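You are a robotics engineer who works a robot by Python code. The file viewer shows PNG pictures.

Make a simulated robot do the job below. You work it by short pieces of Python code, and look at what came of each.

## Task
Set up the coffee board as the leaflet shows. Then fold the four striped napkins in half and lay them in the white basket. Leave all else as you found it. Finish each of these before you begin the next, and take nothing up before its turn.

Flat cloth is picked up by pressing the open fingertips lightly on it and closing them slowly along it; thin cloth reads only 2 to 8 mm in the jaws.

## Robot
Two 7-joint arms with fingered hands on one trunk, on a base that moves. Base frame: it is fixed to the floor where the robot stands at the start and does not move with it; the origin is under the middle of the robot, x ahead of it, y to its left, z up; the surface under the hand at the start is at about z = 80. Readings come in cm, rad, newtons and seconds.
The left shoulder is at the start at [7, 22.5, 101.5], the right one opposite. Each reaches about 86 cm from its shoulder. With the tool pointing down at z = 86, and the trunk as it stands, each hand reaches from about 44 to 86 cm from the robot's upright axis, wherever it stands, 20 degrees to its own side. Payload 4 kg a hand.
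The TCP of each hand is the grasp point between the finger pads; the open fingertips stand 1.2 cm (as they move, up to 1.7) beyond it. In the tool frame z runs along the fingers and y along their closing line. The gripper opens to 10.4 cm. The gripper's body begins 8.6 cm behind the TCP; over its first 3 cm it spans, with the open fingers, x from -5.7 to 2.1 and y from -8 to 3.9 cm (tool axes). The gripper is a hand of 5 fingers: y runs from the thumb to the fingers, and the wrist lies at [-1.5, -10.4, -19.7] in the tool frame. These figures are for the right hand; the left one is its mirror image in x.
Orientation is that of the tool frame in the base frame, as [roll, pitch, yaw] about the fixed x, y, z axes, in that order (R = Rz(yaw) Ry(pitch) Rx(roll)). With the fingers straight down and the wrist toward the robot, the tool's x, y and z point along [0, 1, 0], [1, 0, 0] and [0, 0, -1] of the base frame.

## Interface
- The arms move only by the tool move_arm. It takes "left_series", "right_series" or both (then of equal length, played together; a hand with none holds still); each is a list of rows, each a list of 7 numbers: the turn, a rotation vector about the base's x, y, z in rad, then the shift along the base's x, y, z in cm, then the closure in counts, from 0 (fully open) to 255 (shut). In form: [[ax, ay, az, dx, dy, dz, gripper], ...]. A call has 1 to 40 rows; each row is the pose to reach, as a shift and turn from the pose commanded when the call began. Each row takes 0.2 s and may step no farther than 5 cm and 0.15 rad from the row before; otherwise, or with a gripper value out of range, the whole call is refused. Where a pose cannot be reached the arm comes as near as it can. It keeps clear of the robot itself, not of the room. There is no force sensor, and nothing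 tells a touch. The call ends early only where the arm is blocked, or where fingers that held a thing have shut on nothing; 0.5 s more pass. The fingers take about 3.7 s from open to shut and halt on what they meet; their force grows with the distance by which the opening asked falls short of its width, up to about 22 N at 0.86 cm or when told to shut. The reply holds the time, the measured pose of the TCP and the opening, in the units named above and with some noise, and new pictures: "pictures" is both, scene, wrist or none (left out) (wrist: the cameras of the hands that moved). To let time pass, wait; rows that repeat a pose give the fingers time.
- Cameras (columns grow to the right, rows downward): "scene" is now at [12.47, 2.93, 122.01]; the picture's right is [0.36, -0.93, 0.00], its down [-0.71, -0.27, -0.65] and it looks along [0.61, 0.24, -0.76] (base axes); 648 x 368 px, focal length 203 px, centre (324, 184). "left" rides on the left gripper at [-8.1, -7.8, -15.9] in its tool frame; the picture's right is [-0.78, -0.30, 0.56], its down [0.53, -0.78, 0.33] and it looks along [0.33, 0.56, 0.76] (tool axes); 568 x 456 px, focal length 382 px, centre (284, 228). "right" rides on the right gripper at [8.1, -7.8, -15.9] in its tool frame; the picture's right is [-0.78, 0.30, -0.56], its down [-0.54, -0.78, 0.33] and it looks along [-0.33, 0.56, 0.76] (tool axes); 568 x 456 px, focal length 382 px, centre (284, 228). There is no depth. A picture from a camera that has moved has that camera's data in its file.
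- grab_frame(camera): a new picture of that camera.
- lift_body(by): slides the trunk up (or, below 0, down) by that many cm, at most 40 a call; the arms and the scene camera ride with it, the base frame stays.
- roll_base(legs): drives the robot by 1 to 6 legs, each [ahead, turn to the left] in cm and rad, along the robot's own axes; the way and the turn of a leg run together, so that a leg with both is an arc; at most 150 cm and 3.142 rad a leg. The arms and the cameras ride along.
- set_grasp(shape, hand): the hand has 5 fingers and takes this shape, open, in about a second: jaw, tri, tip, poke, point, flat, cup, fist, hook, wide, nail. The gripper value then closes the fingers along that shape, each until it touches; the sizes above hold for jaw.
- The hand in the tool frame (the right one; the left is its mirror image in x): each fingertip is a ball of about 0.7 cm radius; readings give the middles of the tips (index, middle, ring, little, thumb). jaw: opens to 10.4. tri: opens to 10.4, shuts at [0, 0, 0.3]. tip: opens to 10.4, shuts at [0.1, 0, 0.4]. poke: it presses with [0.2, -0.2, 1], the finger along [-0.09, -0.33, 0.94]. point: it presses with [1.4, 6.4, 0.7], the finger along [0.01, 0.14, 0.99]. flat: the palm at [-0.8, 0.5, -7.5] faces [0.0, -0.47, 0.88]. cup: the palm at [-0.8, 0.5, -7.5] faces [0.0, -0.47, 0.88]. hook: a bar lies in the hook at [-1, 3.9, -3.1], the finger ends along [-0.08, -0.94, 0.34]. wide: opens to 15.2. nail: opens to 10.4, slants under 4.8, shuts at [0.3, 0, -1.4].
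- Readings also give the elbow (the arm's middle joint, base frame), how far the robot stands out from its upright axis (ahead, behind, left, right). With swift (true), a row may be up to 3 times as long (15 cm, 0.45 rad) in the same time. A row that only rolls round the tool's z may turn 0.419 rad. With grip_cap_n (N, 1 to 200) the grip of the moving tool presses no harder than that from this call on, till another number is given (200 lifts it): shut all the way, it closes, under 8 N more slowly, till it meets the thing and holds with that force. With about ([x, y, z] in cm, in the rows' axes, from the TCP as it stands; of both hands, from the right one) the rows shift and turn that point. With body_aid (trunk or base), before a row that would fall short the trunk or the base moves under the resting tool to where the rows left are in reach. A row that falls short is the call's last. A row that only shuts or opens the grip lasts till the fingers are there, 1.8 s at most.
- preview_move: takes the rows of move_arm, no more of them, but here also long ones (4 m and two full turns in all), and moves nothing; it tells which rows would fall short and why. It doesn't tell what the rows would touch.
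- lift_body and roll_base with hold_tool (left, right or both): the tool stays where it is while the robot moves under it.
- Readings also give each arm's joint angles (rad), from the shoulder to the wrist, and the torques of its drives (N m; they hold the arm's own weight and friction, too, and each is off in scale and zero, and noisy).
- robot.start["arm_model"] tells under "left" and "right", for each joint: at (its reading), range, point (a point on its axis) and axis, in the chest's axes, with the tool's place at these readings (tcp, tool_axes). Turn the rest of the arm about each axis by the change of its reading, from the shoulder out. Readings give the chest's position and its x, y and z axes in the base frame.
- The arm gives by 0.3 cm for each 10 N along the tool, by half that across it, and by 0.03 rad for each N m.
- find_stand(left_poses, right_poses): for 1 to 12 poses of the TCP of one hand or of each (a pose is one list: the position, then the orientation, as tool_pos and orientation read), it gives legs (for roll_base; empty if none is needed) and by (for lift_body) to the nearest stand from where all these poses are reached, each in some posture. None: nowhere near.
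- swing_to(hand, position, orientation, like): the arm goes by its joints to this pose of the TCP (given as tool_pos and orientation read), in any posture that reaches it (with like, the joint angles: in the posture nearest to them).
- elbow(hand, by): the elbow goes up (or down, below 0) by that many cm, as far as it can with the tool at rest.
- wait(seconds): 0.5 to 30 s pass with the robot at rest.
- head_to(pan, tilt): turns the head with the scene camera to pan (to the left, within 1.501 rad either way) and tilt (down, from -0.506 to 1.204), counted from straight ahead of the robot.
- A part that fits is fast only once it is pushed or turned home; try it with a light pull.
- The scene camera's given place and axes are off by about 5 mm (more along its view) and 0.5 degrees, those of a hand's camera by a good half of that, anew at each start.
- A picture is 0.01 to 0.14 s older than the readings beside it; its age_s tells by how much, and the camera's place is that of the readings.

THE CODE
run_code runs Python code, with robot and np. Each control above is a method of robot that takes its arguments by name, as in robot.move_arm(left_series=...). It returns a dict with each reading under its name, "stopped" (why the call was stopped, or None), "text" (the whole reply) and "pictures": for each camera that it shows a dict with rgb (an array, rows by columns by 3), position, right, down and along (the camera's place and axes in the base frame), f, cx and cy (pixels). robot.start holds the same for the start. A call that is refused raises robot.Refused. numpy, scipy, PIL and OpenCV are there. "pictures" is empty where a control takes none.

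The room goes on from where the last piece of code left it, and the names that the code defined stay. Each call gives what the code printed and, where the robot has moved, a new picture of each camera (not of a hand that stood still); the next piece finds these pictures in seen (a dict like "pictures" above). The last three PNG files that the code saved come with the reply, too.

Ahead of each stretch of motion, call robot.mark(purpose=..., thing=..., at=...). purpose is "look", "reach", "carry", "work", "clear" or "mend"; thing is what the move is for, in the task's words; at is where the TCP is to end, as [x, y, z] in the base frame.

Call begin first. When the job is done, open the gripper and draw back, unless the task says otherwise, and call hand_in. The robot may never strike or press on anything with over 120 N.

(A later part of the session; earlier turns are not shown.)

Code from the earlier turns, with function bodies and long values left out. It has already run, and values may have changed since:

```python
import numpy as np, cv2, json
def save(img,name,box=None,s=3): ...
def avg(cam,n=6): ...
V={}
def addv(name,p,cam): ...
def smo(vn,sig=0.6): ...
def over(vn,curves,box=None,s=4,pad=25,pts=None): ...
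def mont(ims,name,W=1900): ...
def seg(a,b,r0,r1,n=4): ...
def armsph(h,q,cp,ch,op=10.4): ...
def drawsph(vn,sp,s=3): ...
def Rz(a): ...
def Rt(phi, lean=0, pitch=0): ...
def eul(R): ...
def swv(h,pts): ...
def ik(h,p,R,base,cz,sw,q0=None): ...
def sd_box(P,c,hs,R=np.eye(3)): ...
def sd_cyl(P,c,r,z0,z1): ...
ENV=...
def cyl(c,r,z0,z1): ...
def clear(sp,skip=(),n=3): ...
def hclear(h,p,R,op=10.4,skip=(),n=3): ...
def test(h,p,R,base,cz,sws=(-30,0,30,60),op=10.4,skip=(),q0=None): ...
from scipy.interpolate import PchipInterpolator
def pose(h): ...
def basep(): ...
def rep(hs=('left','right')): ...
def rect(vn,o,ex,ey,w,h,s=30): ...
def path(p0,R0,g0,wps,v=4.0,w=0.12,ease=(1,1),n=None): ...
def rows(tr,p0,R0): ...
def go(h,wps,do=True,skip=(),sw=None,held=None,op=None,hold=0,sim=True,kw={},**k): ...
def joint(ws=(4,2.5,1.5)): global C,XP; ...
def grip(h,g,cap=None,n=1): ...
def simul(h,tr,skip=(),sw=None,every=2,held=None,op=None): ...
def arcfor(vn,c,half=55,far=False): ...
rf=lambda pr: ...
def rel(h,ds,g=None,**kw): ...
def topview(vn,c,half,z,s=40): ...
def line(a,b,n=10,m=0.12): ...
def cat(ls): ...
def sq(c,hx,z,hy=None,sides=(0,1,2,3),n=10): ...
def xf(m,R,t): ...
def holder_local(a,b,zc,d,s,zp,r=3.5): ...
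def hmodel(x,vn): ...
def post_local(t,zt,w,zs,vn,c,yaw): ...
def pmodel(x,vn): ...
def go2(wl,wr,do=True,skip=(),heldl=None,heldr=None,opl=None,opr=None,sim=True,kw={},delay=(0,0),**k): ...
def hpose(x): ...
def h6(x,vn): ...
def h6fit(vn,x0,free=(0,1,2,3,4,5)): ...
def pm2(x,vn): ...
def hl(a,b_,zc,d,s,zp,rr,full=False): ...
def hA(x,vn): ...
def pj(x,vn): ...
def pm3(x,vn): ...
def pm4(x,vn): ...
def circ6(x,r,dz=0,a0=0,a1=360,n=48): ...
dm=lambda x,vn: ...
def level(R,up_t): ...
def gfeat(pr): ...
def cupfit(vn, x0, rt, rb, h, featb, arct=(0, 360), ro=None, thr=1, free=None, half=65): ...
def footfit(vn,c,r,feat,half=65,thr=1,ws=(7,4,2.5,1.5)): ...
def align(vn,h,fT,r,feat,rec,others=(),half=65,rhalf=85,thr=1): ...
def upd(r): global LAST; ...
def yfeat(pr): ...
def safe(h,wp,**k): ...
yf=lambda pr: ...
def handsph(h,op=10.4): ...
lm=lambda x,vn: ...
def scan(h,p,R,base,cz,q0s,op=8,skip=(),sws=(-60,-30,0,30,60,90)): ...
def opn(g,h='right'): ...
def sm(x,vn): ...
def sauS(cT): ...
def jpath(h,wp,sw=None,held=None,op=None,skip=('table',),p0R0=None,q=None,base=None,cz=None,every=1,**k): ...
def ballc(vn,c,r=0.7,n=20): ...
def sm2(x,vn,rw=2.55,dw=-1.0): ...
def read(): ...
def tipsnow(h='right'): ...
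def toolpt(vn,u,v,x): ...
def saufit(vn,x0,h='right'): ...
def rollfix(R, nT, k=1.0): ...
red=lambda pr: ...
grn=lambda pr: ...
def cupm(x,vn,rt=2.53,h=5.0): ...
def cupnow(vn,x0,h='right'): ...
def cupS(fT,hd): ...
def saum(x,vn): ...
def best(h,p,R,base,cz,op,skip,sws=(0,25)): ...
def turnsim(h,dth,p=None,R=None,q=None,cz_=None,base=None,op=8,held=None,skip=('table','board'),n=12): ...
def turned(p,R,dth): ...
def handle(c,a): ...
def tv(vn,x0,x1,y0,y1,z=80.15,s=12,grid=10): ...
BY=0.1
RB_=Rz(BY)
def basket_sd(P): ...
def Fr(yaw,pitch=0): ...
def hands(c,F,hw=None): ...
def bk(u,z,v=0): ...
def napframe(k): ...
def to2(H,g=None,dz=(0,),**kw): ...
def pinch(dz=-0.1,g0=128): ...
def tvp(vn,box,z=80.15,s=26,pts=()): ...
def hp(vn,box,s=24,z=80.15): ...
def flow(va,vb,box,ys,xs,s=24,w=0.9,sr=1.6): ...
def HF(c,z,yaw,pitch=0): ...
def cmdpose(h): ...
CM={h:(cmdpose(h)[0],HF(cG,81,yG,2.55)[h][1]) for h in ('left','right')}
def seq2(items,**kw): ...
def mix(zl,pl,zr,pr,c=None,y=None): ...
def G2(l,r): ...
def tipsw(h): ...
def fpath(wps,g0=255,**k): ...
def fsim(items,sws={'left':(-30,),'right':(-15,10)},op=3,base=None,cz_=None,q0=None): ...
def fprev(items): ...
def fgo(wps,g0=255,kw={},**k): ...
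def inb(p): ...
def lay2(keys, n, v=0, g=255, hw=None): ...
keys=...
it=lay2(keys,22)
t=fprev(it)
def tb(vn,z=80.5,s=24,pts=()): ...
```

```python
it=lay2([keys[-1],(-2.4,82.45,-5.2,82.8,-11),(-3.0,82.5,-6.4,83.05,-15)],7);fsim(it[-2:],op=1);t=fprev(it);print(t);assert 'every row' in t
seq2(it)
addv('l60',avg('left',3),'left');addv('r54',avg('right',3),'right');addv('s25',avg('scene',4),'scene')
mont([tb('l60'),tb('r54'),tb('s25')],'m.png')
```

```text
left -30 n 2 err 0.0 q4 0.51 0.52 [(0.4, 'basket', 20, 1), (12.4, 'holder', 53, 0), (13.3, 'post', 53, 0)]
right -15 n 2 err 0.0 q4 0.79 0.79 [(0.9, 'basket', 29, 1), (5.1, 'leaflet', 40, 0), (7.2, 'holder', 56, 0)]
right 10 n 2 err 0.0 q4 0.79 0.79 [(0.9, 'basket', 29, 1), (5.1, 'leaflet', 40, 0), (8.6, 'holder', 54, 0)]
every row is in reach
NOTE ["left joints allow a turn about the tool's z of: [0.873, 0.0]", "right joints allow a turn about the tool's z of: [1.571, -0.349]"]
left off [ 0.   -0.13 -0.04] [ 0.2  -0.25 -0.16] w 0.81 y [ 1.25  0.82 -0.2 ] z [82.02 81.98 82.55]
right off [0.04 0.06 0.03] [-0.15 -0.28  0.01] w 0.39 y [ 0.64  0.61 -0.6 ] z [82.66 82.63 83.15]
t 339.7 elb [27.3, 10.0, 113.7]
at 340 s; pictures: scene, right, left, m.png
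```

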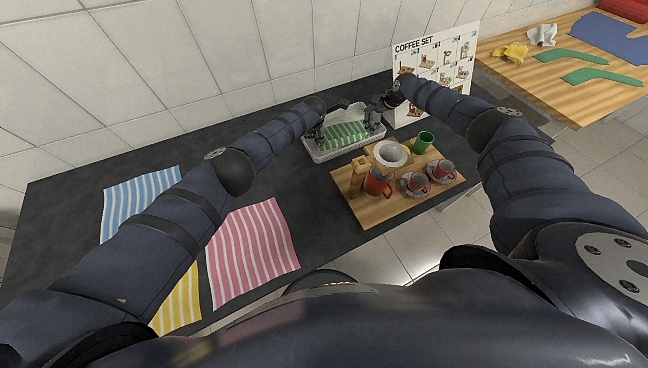

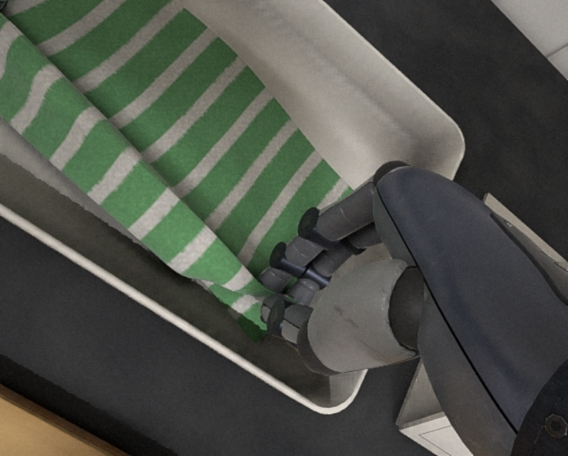

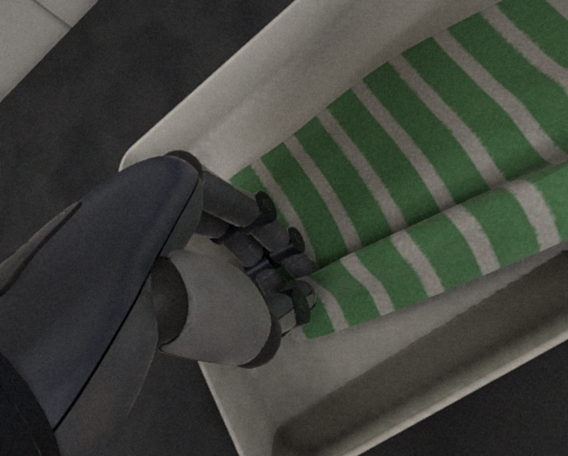

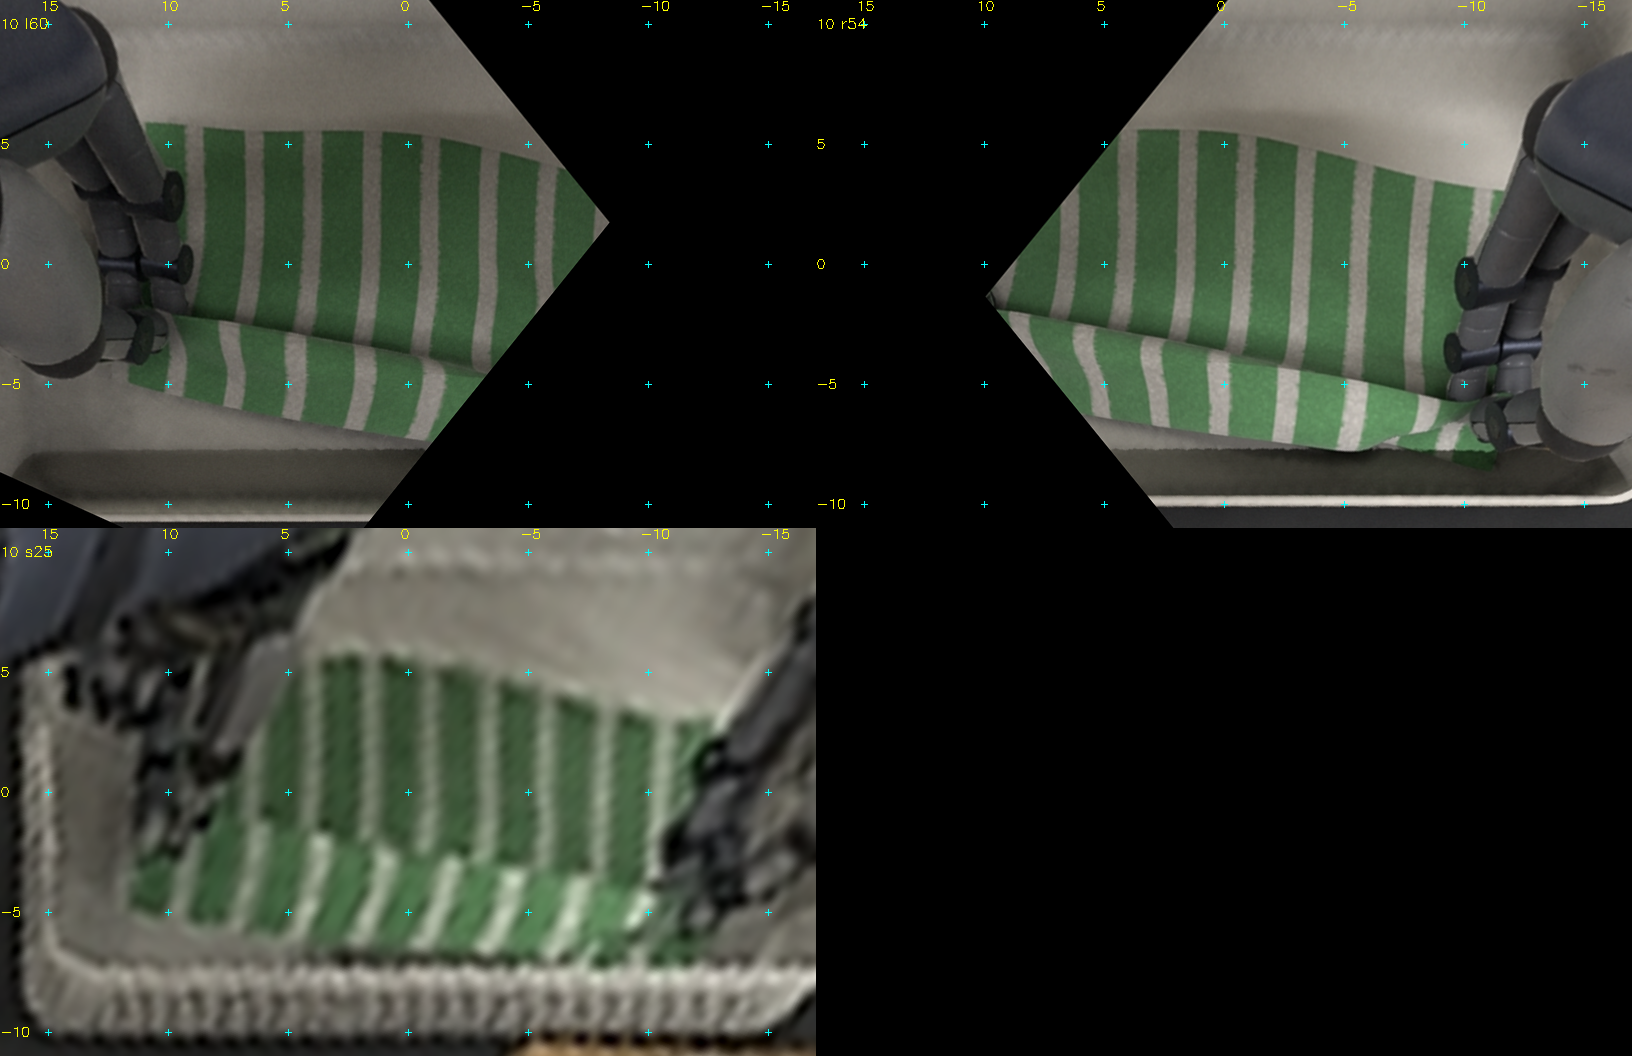

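```python
robot.mark(purpose='clear',thing='green striped napkin',at=list(map(float,bk(-5.5,90,-10.5))))
k0=(-3.0,82.5,-6.4,83.05,-15);k1=(-2.9,82.5,-5.8,83.0,-14)
it=lay2([k0,k1],2,g=200);seq2(it+[it[-1]])
it=lay2([k1,(-3.2,84.5,-5.9,85.2,-12),(-3.5,91,-4.5,91,0)],7,g=200);t=fprev(it);print(t);assert 'every row' in t
seq2(it)
addv('l61',avg('left',3),'left');addv('r55',avg('right',3),'right');addv('s26',avg('scene',4),'scene')
mont([tb('l61'),tb('r55'),tb('s26')],'m.png')
```

```text
NOTE ["left joints allow a turn about the tool's z of: [0.873, 0.0]", "right joints allow a turn about the tool's z of: [1.571, -0.349]"]
left off [-0.01 -0.05 -0.01] [-0.12  0.   -0.13] w 2.16 y [ 1.84  1.8  -1.87] z [81.76 81.62 82.6 ]
right off [0.   0.05 0.03] [-0.27 -0.1   0.03] w 2.35 y [ 1.77  1.92 -1.9 ] z [82.37 82.2  83.23]
t 340.8 elb [27.6, 10.3, 113.6]
every row is in reach
NOTE ["left joints allow a turn about the tool's z of: [1.745, -0.524]", "right joints allow a turn about the tool's z of: [2.094, -0.698]"]
left off [ 0.06 -0.06 -0.03] [ 0.19 -0.21 -0.04] w 2.21 y [ 1.84  1.8  -1.87] z [90.66 90.55 90.61]
right off [-0.03  0.02  0.02] [-0.45 -0.19 -0.04] w 2.35 y [ 1.89  1.89 -2.02] z [90.77 90.47 90.66]
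t 343.1 elb [23.1, 5.2, 116.5]
at 343 s; pictures: scene, right, left, m.png
```

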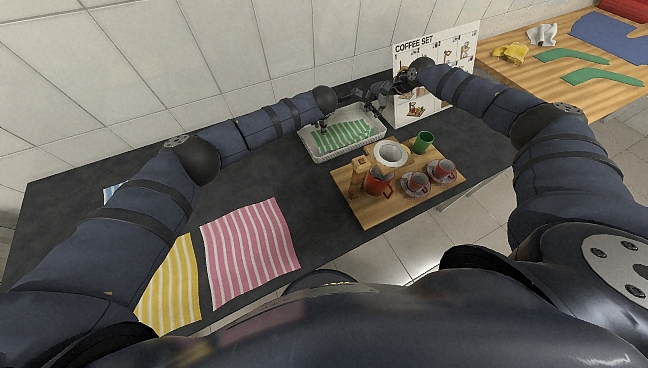

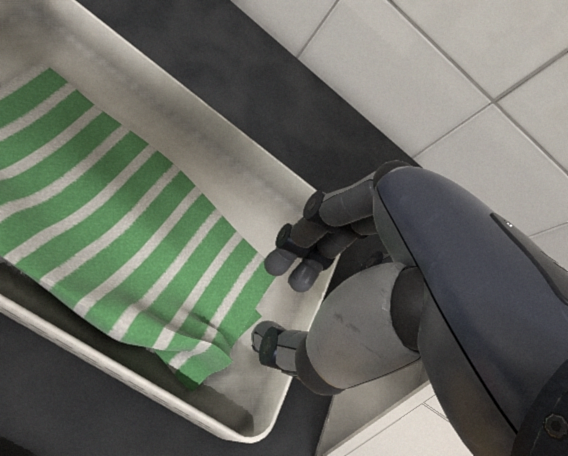

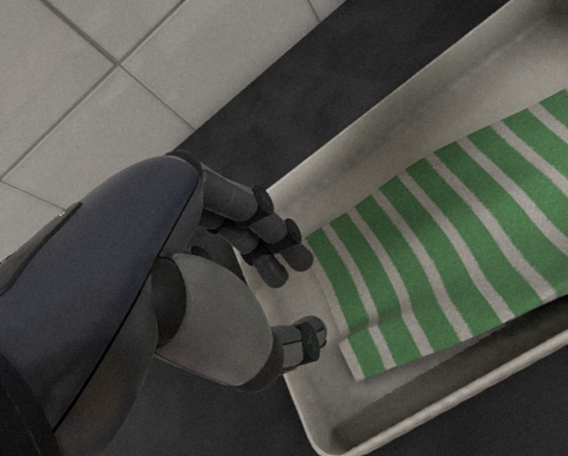

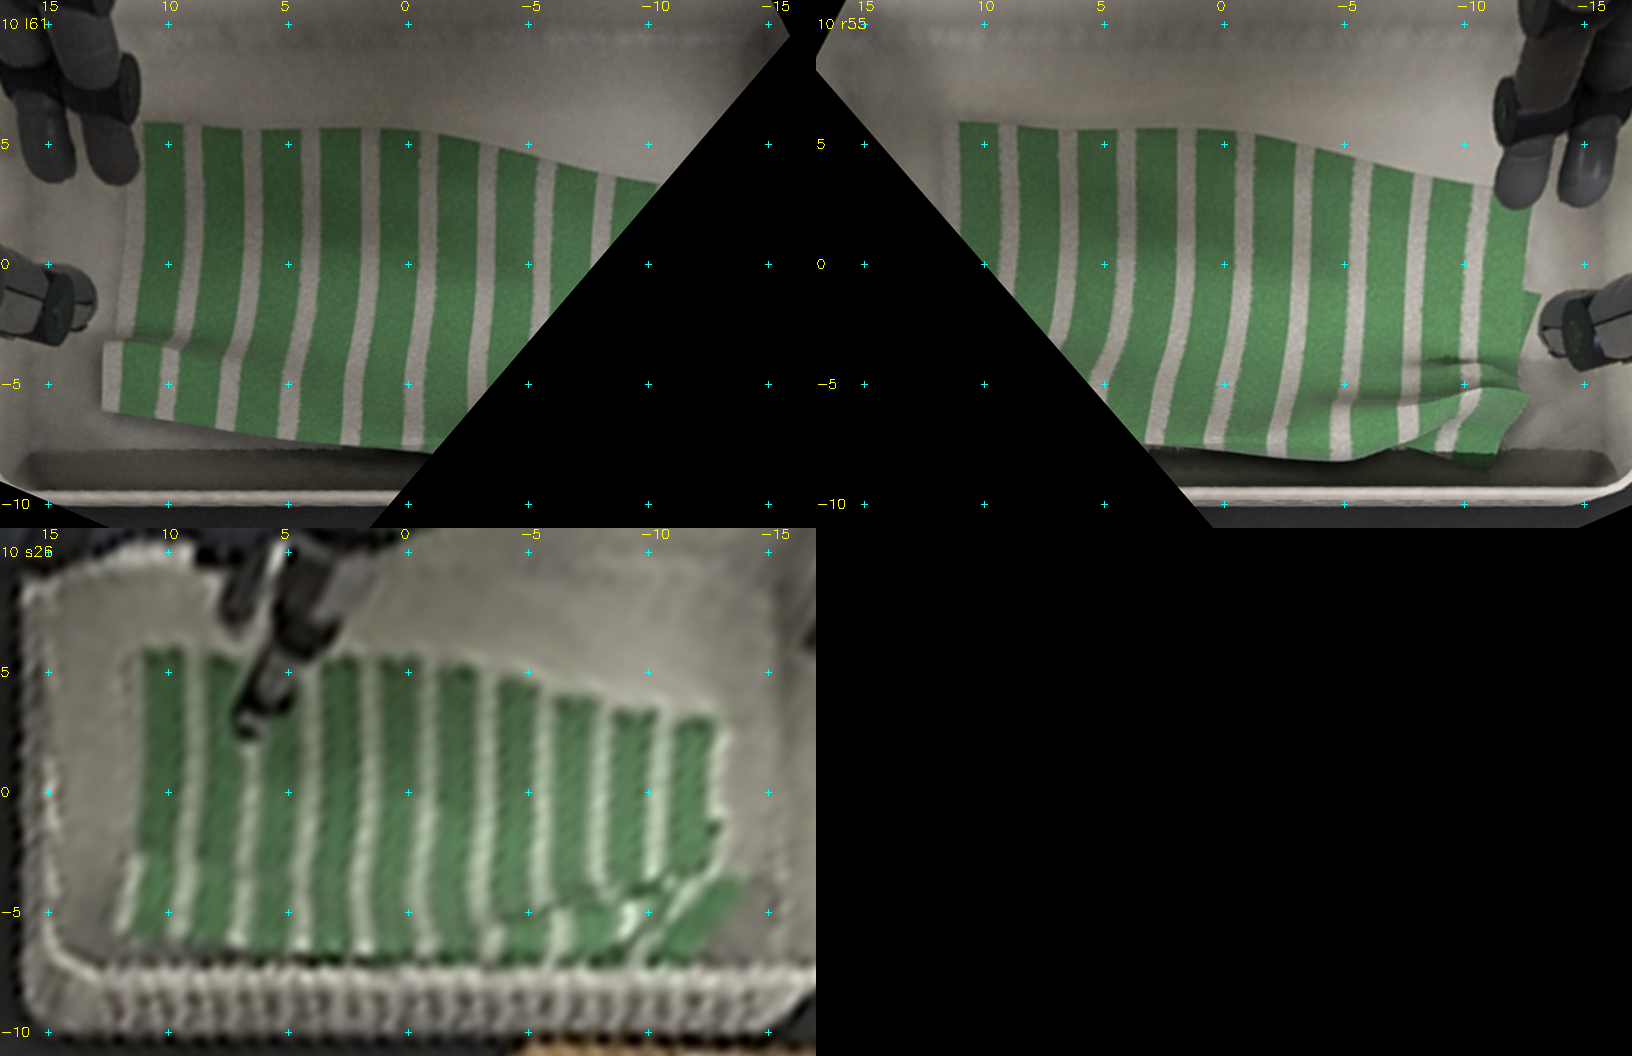

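```python
addv('l61',avg('left',12),'left');addv('r55',avg('right',12),'right')
def enh(im,lo=2,hi=99.5):
    a=im.astype(float);l,h=np.percentile(a,[lo,hi]);return np.clip((a-l)/(h-l)*255,0,255).astype(np.uint8)
save(enh(V['l61']['rgb'][210:400,280:440]),'a.png',s=7);save(enh(V['r55']['rgb'][240:410,130:300]),'b.png',s=7);save(enh(V['r55']['rgb'][50:200,0:130]),'c.png',s=7)
```

```text
at 343 s; pictures: a.png, b.png, c.png
```

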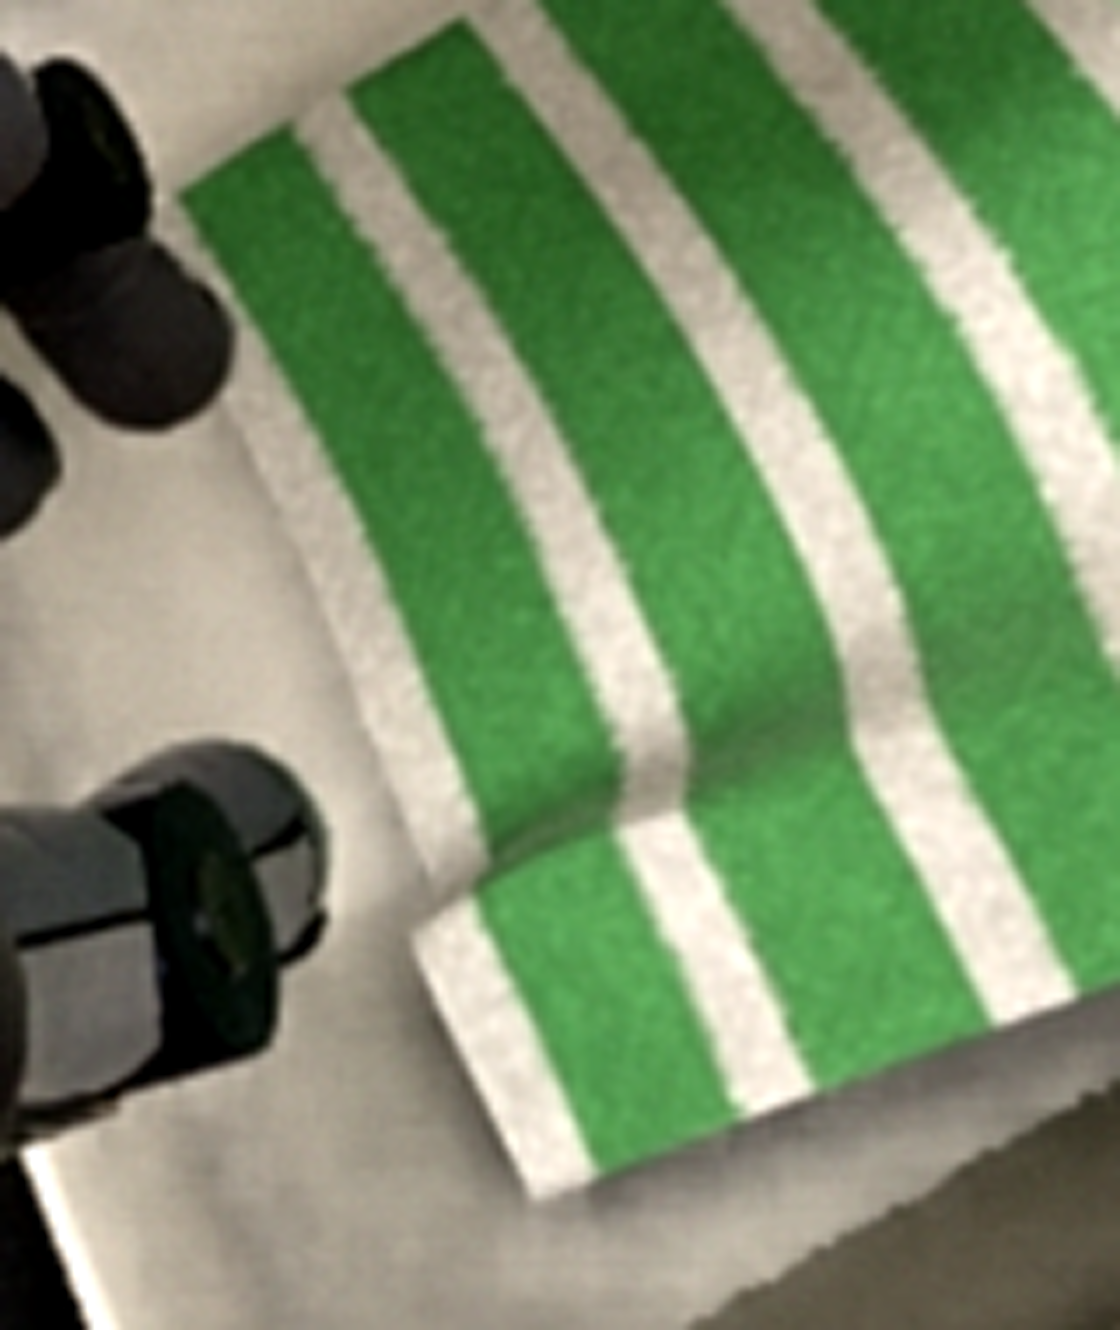

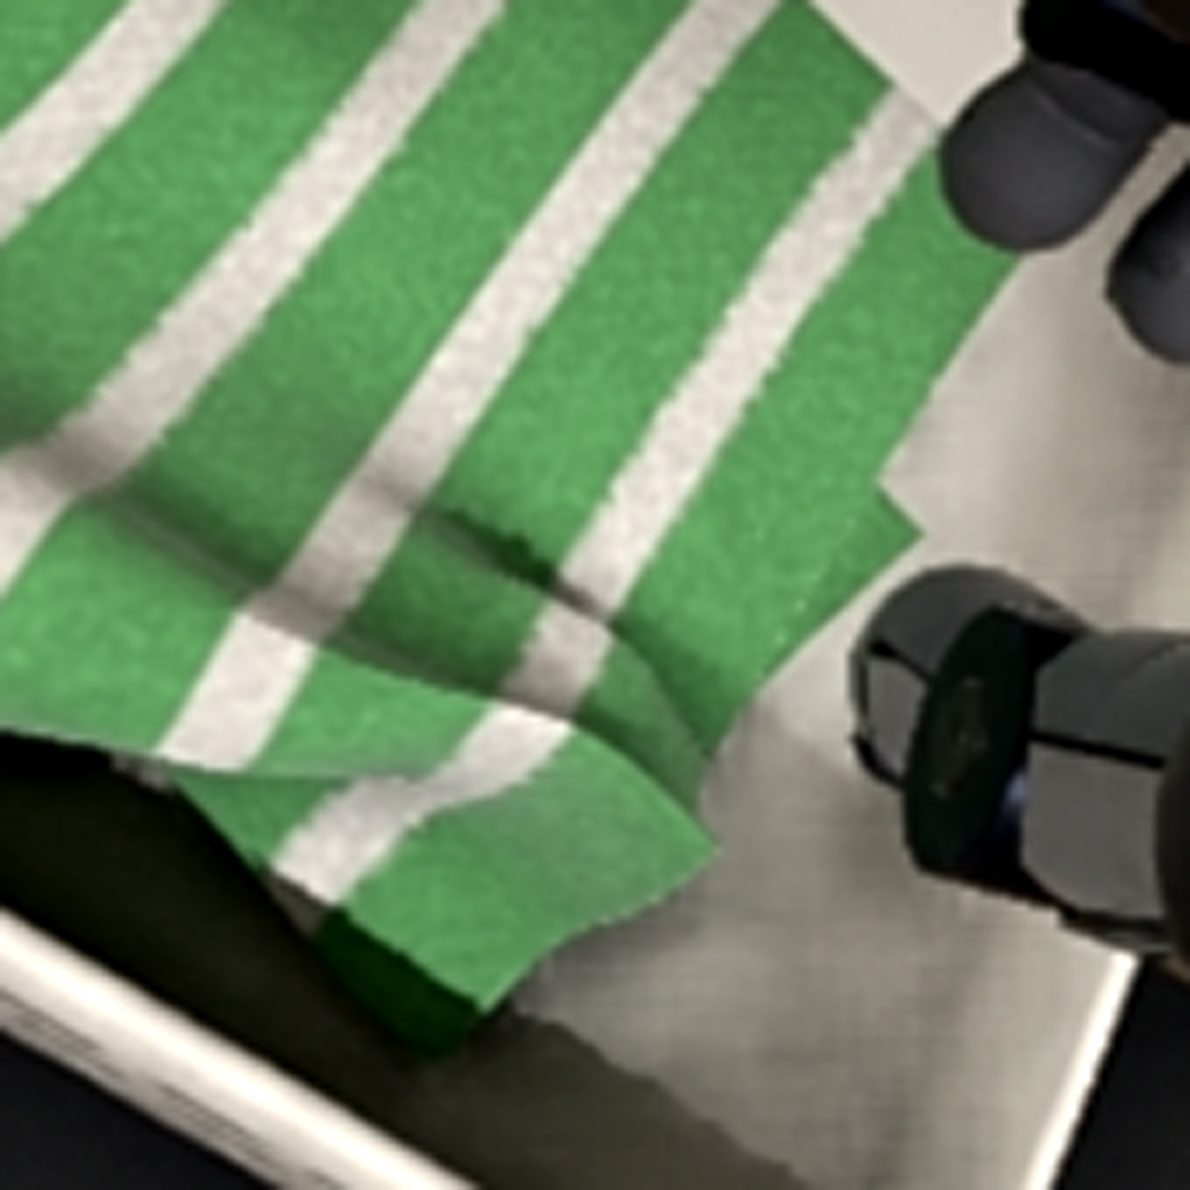

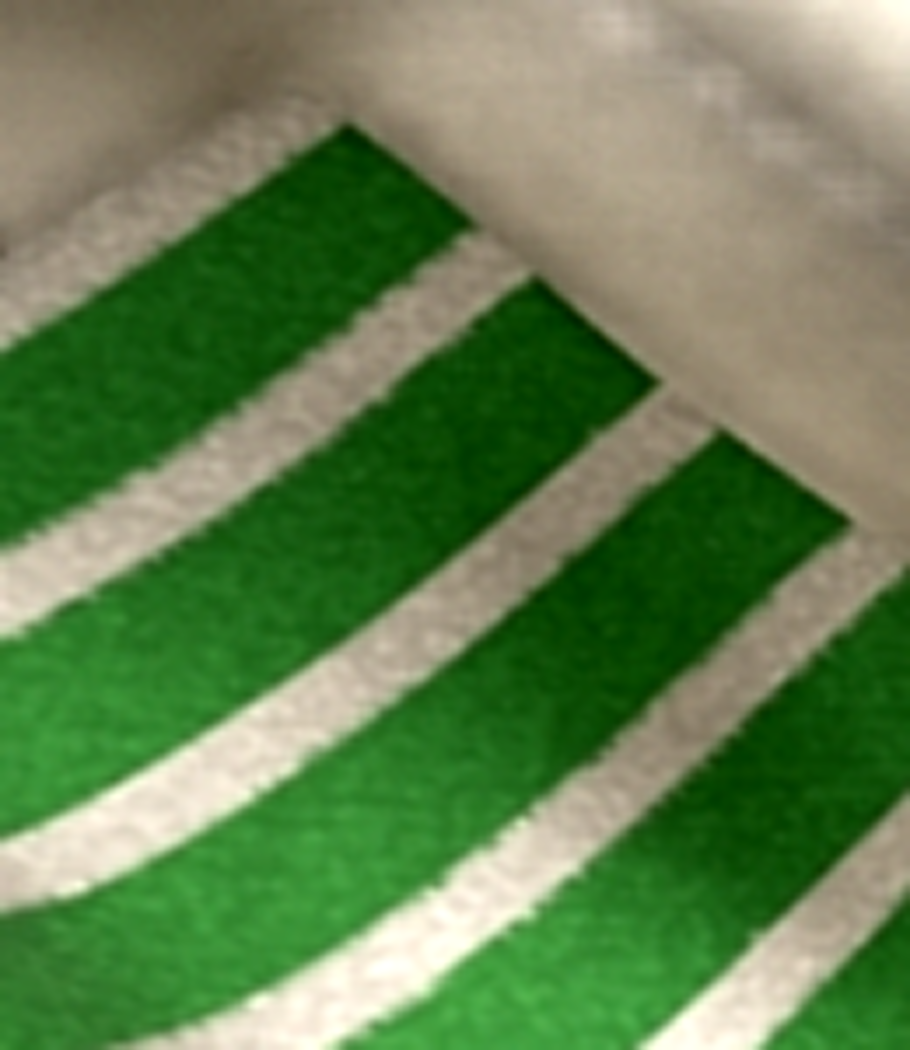

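```python
addv('l62',avg('left'),'left');addv('r56',avg('right'),'right');addv('s27',avg('scene'),'scene')
mont([cv2.resize(V['l62']['rgb'],None,fx=1.6,fy=1.6,interpolation=cv2.INTER_CUBIC),cv2.resize(V['r56']['rgb'],None,fx=1.6,fy=1.6,interpolation=cv2.INTER_CUBIC)],'a.png')
save(V['s27']['rgb'],'b.png',s=3)
mont([tb('l62'),tb('r56'),tb('s27')],'c.png')
```

```text
at 343 s; pictures: a.png, b.png, c.png
```

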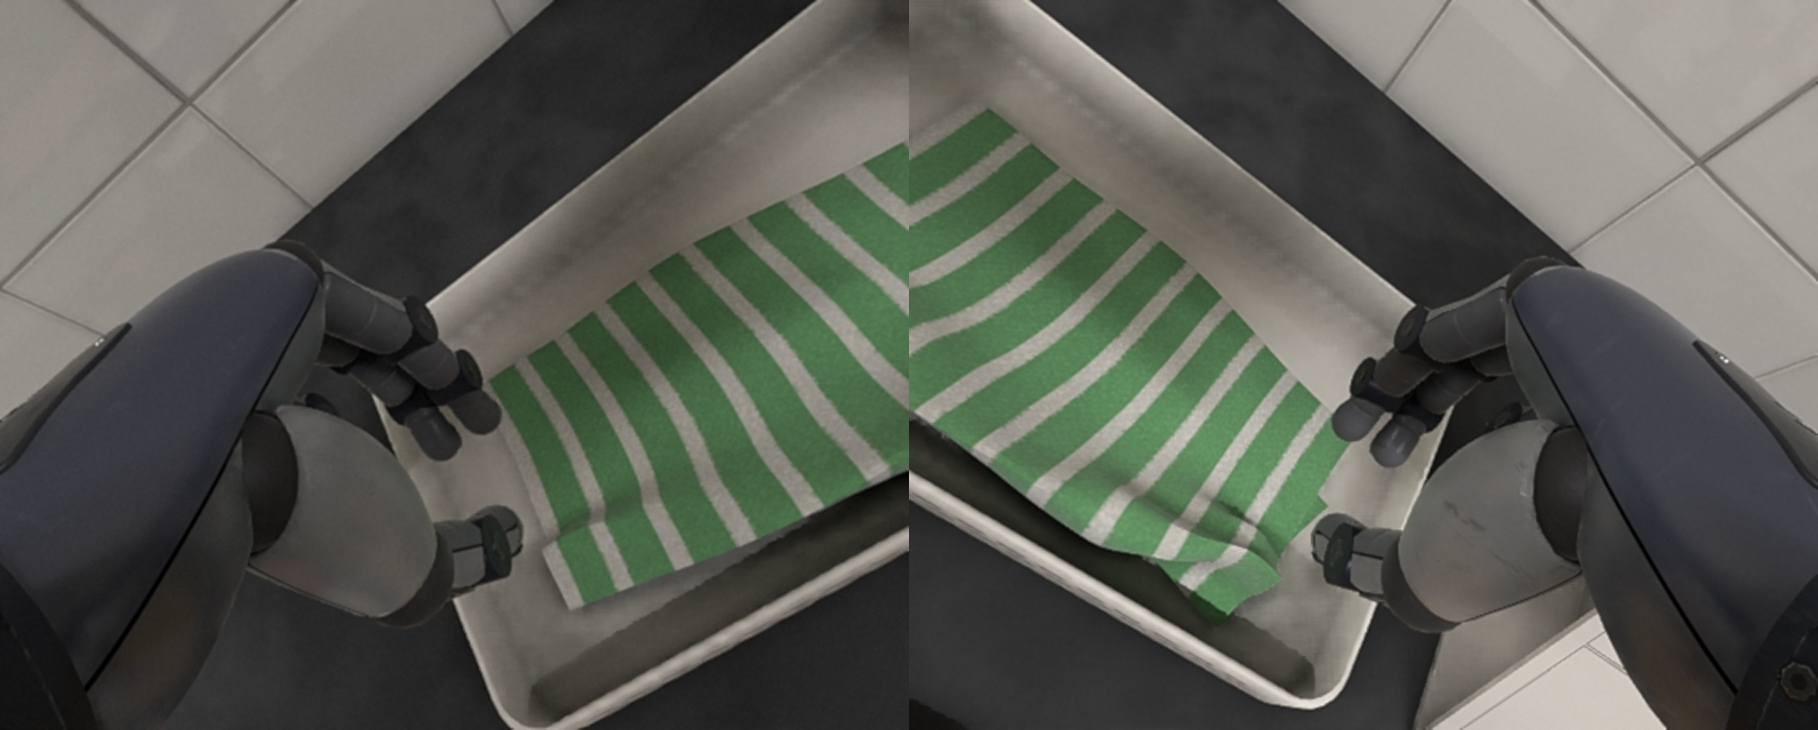

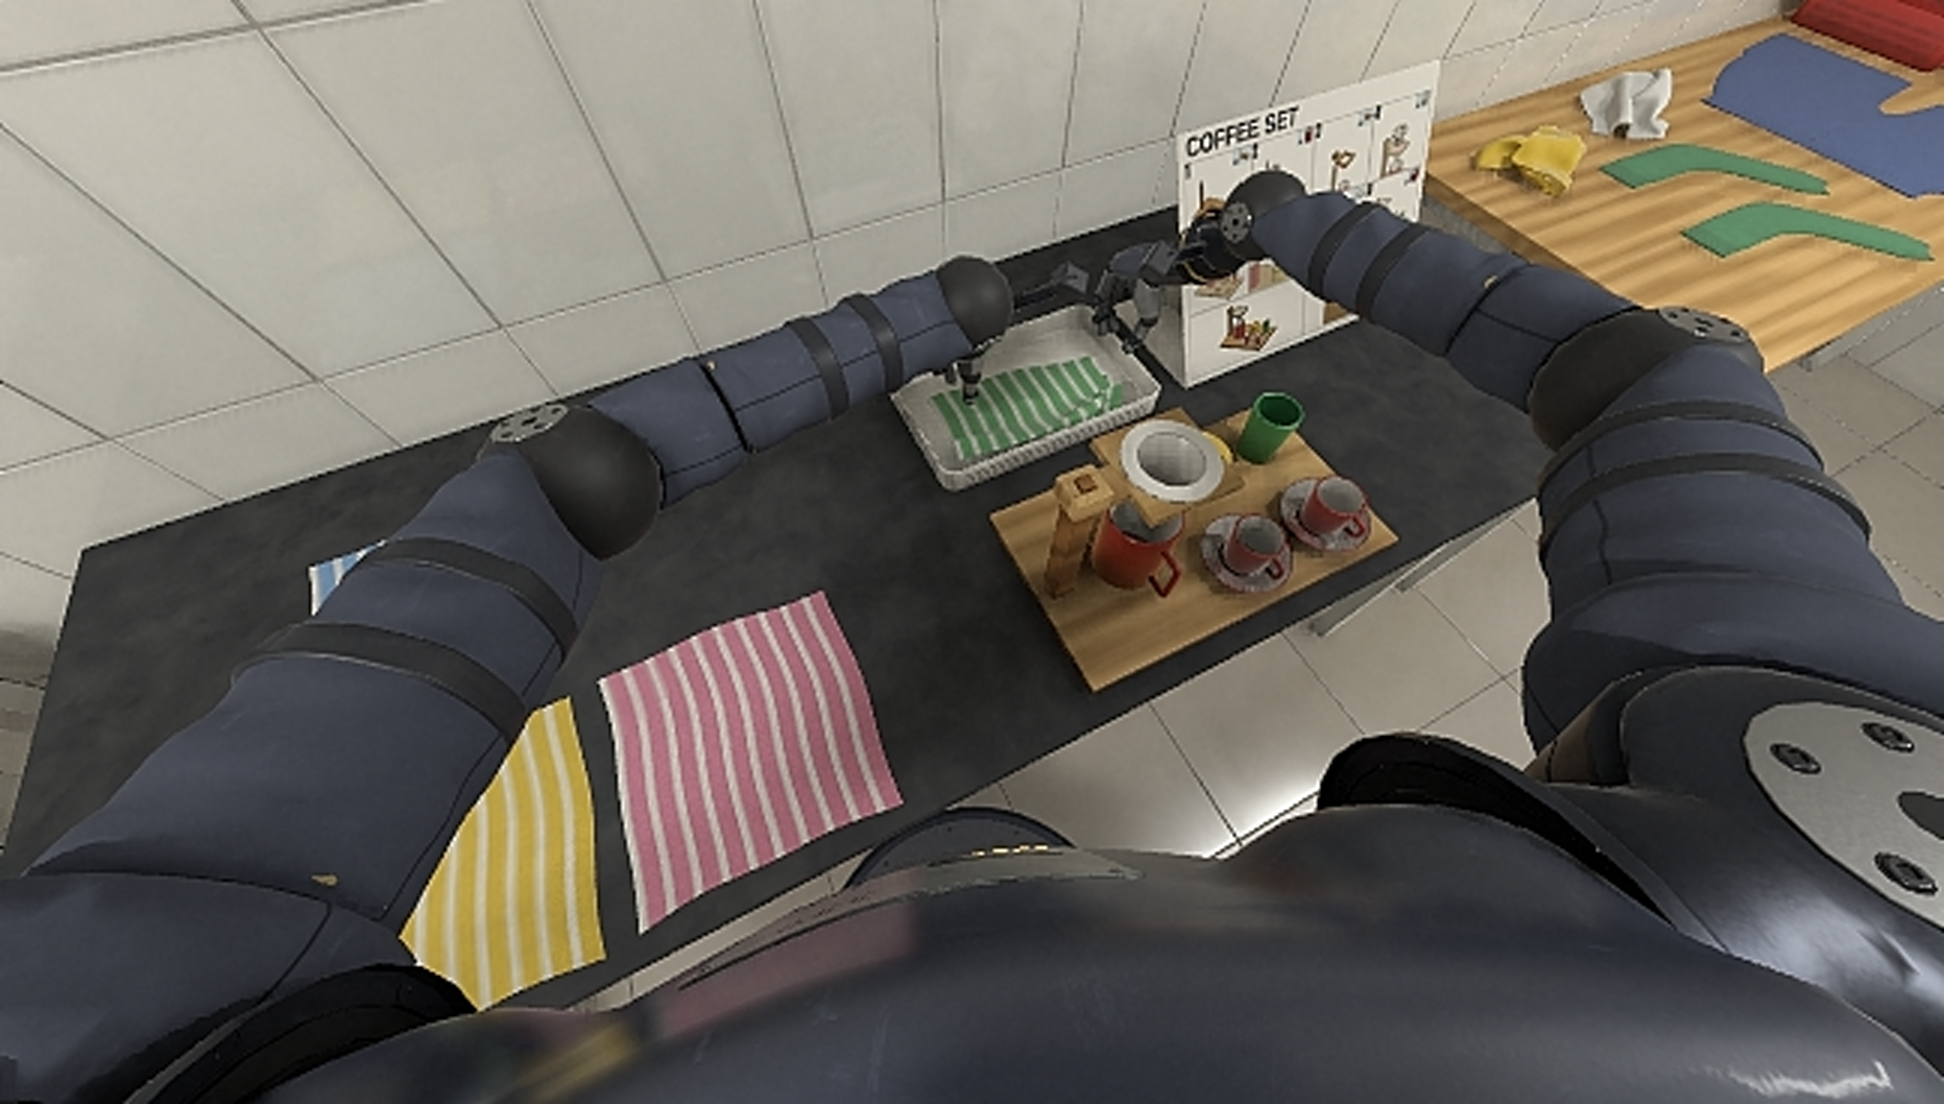

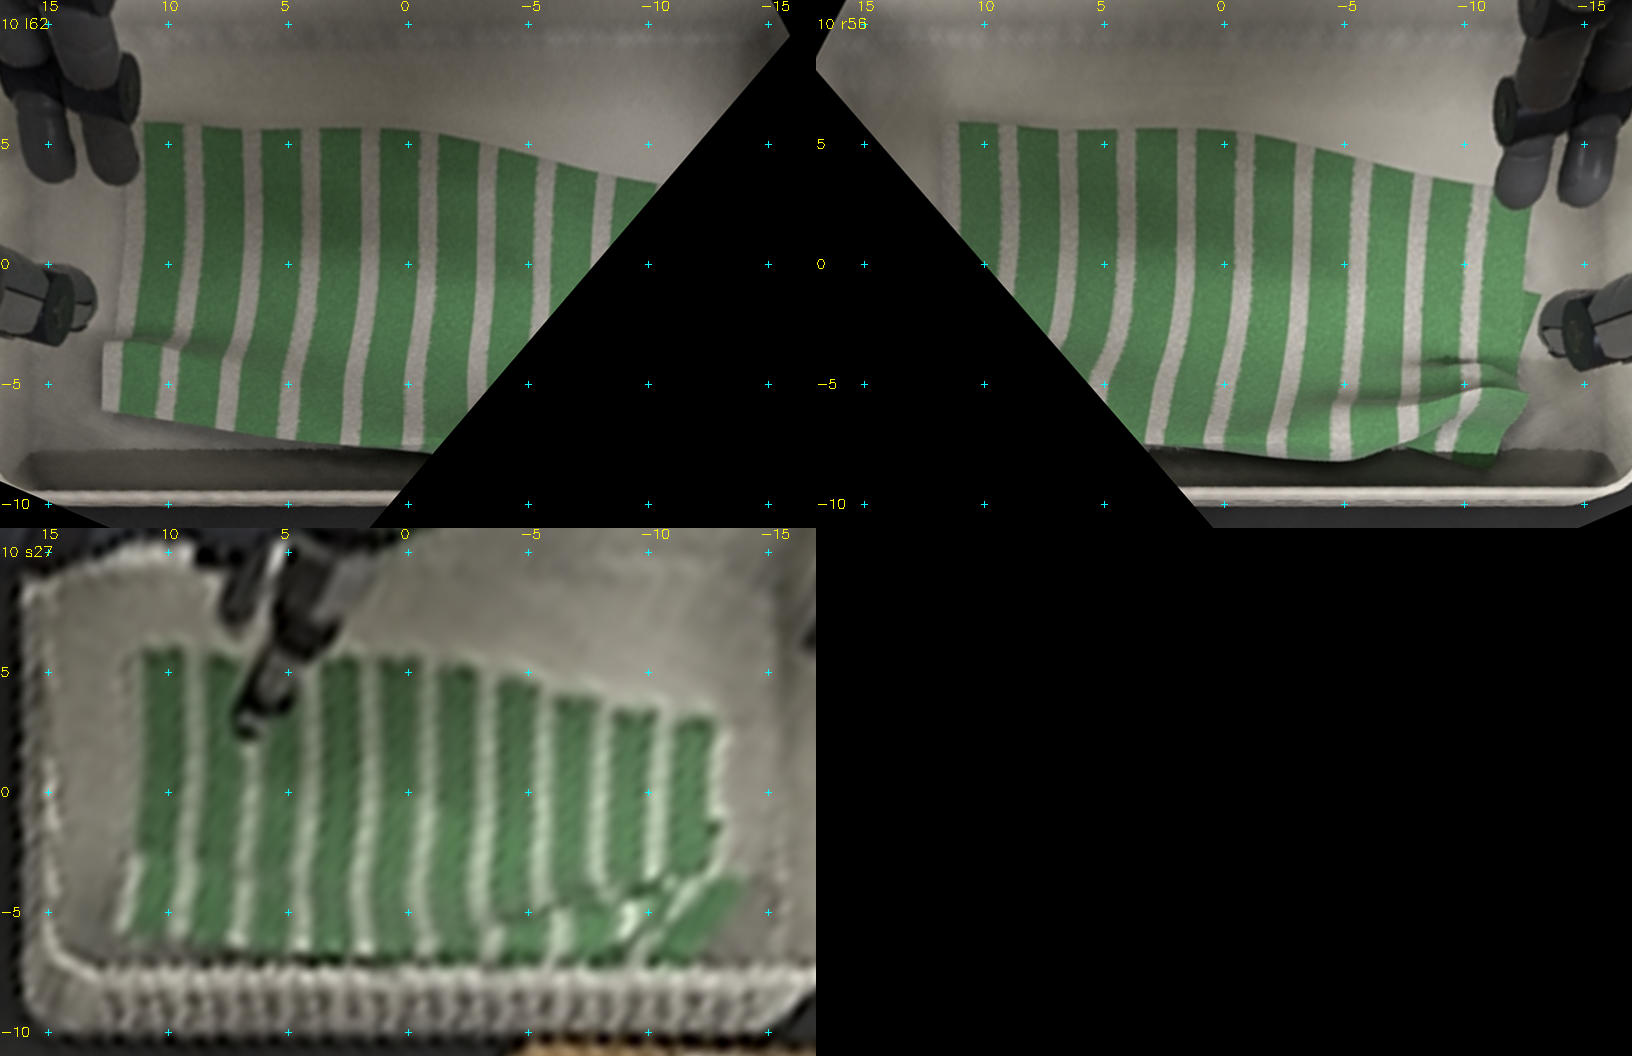

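```python
ks=list(V.keys())[-40:];print(ks)
for k in ks:
    if V[k]['cam']=='right':
        p=V[k];B=np.stack([p['right'],p['down'],p['along']],1)
        Ct=np.array([[-0.78,0.30,-0.56],[-0.54,-0.78,0.33],[-0.33,0.56,0.76]]).T
        R=B@np.linalg.inv(Ct);t=np.array(p['position'])-R@[8.1,-7.8,-15.9]
        print(k,np.round(inb(t),1),'pitch',round(np.degrees(np.arcsin((RB_.T@R[:,2])[0])),1))
print(ENV.keys() if isinstance(ENV,dict) else ENV)
```

```text
['r43', 'l47', 'r44', 'l48', 's18', 'r45', 'l49', 'r46', 'l50', 'r47', 'l51', 'r48', 'l52', 'l53', 's19', 'r49', 'l54', 'l55', 's20', 's21', 'l56', 'r50', 's22', 'l57', 'r51', 'l58', 'r52', 's23', 'l59', 'r53', 's24', 'l60', 'r54', 's25', 'l61', 'r55', 's26', 'l62', 'r56', 's27']
r43 [ 1.1 36.7 81.3] pitch 1.5
r44 [ 0.7 36.7 81.3] pitch 2.3
r45 [ 1.  36.6 81.3] pitch 0.7
r46 [ 1.  36.7 81.3] pitch 0.8
r47 [ 1.  36.6 81. ] pitch 1.2
r48 [ 1.  36.6 81.5] pitch 0.8
r49 [ 1.  36.6 81.5] pitch 0.8
r50 [ 1.  36.6 97.1] pitch 3.9
r51 [  6.5 -10.6  98.9] pitch 18.7
r52 [  4.6 -10.6  90.1] pitch 12.4
r53 [ -3.8 -10.6  82.4] pitch -5.1
r54 [ -6.4 -10.6  83.1] pitch -15.1
r55 [ -4.6 -10.6  91. ] pitch -0.2
r56 [ -4.6 -10.6  91. ] pitch -0.2
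dict_keys(['table', 'wall', 'leaflet', 'post', 'basket', 'board', 'pot', 'holder', 'dripB', 'greenB', 'yellowB', 'strut', 'sauA', 'sauB', 'cupB', 'cupA'])
at 343 s; pictures: none, as the robot has not moved
```

```python
r2=lambda k,s=1.6:cv2.putText(cv2.resize(enh(V[k]['rgb'],0.5,99.8),None,fx=s,fy=s,interpolation=cv2.INTER_CUBIC),k,(10,30),0,1,(255,255,0),2)
mont([r2('l56'),r2('r50'),r2('l57'),r2('r51')],'a.png')
mont([r2('l58'),r2('r52'),r2('l59'),r2('r53')],'b.png')
def crop(k,box,s): return cv2.putText(cv2.resize(V[k]['rgb'][box[1]:box[3],box[0]:box[2]],None,fx=s,fy=s,interpolation=cv2.INTER_CUBIC),k,(10,30),0,1,(255,255,0),2)
mont([r2('l60'),r2('r54'),crop('s22',(130,100,330,230),4.5),crop('s23',(270,70,420,180),5.5)],'c.png')
```

```text
at 343 s; pictures: a.png, b.png, c.png
```

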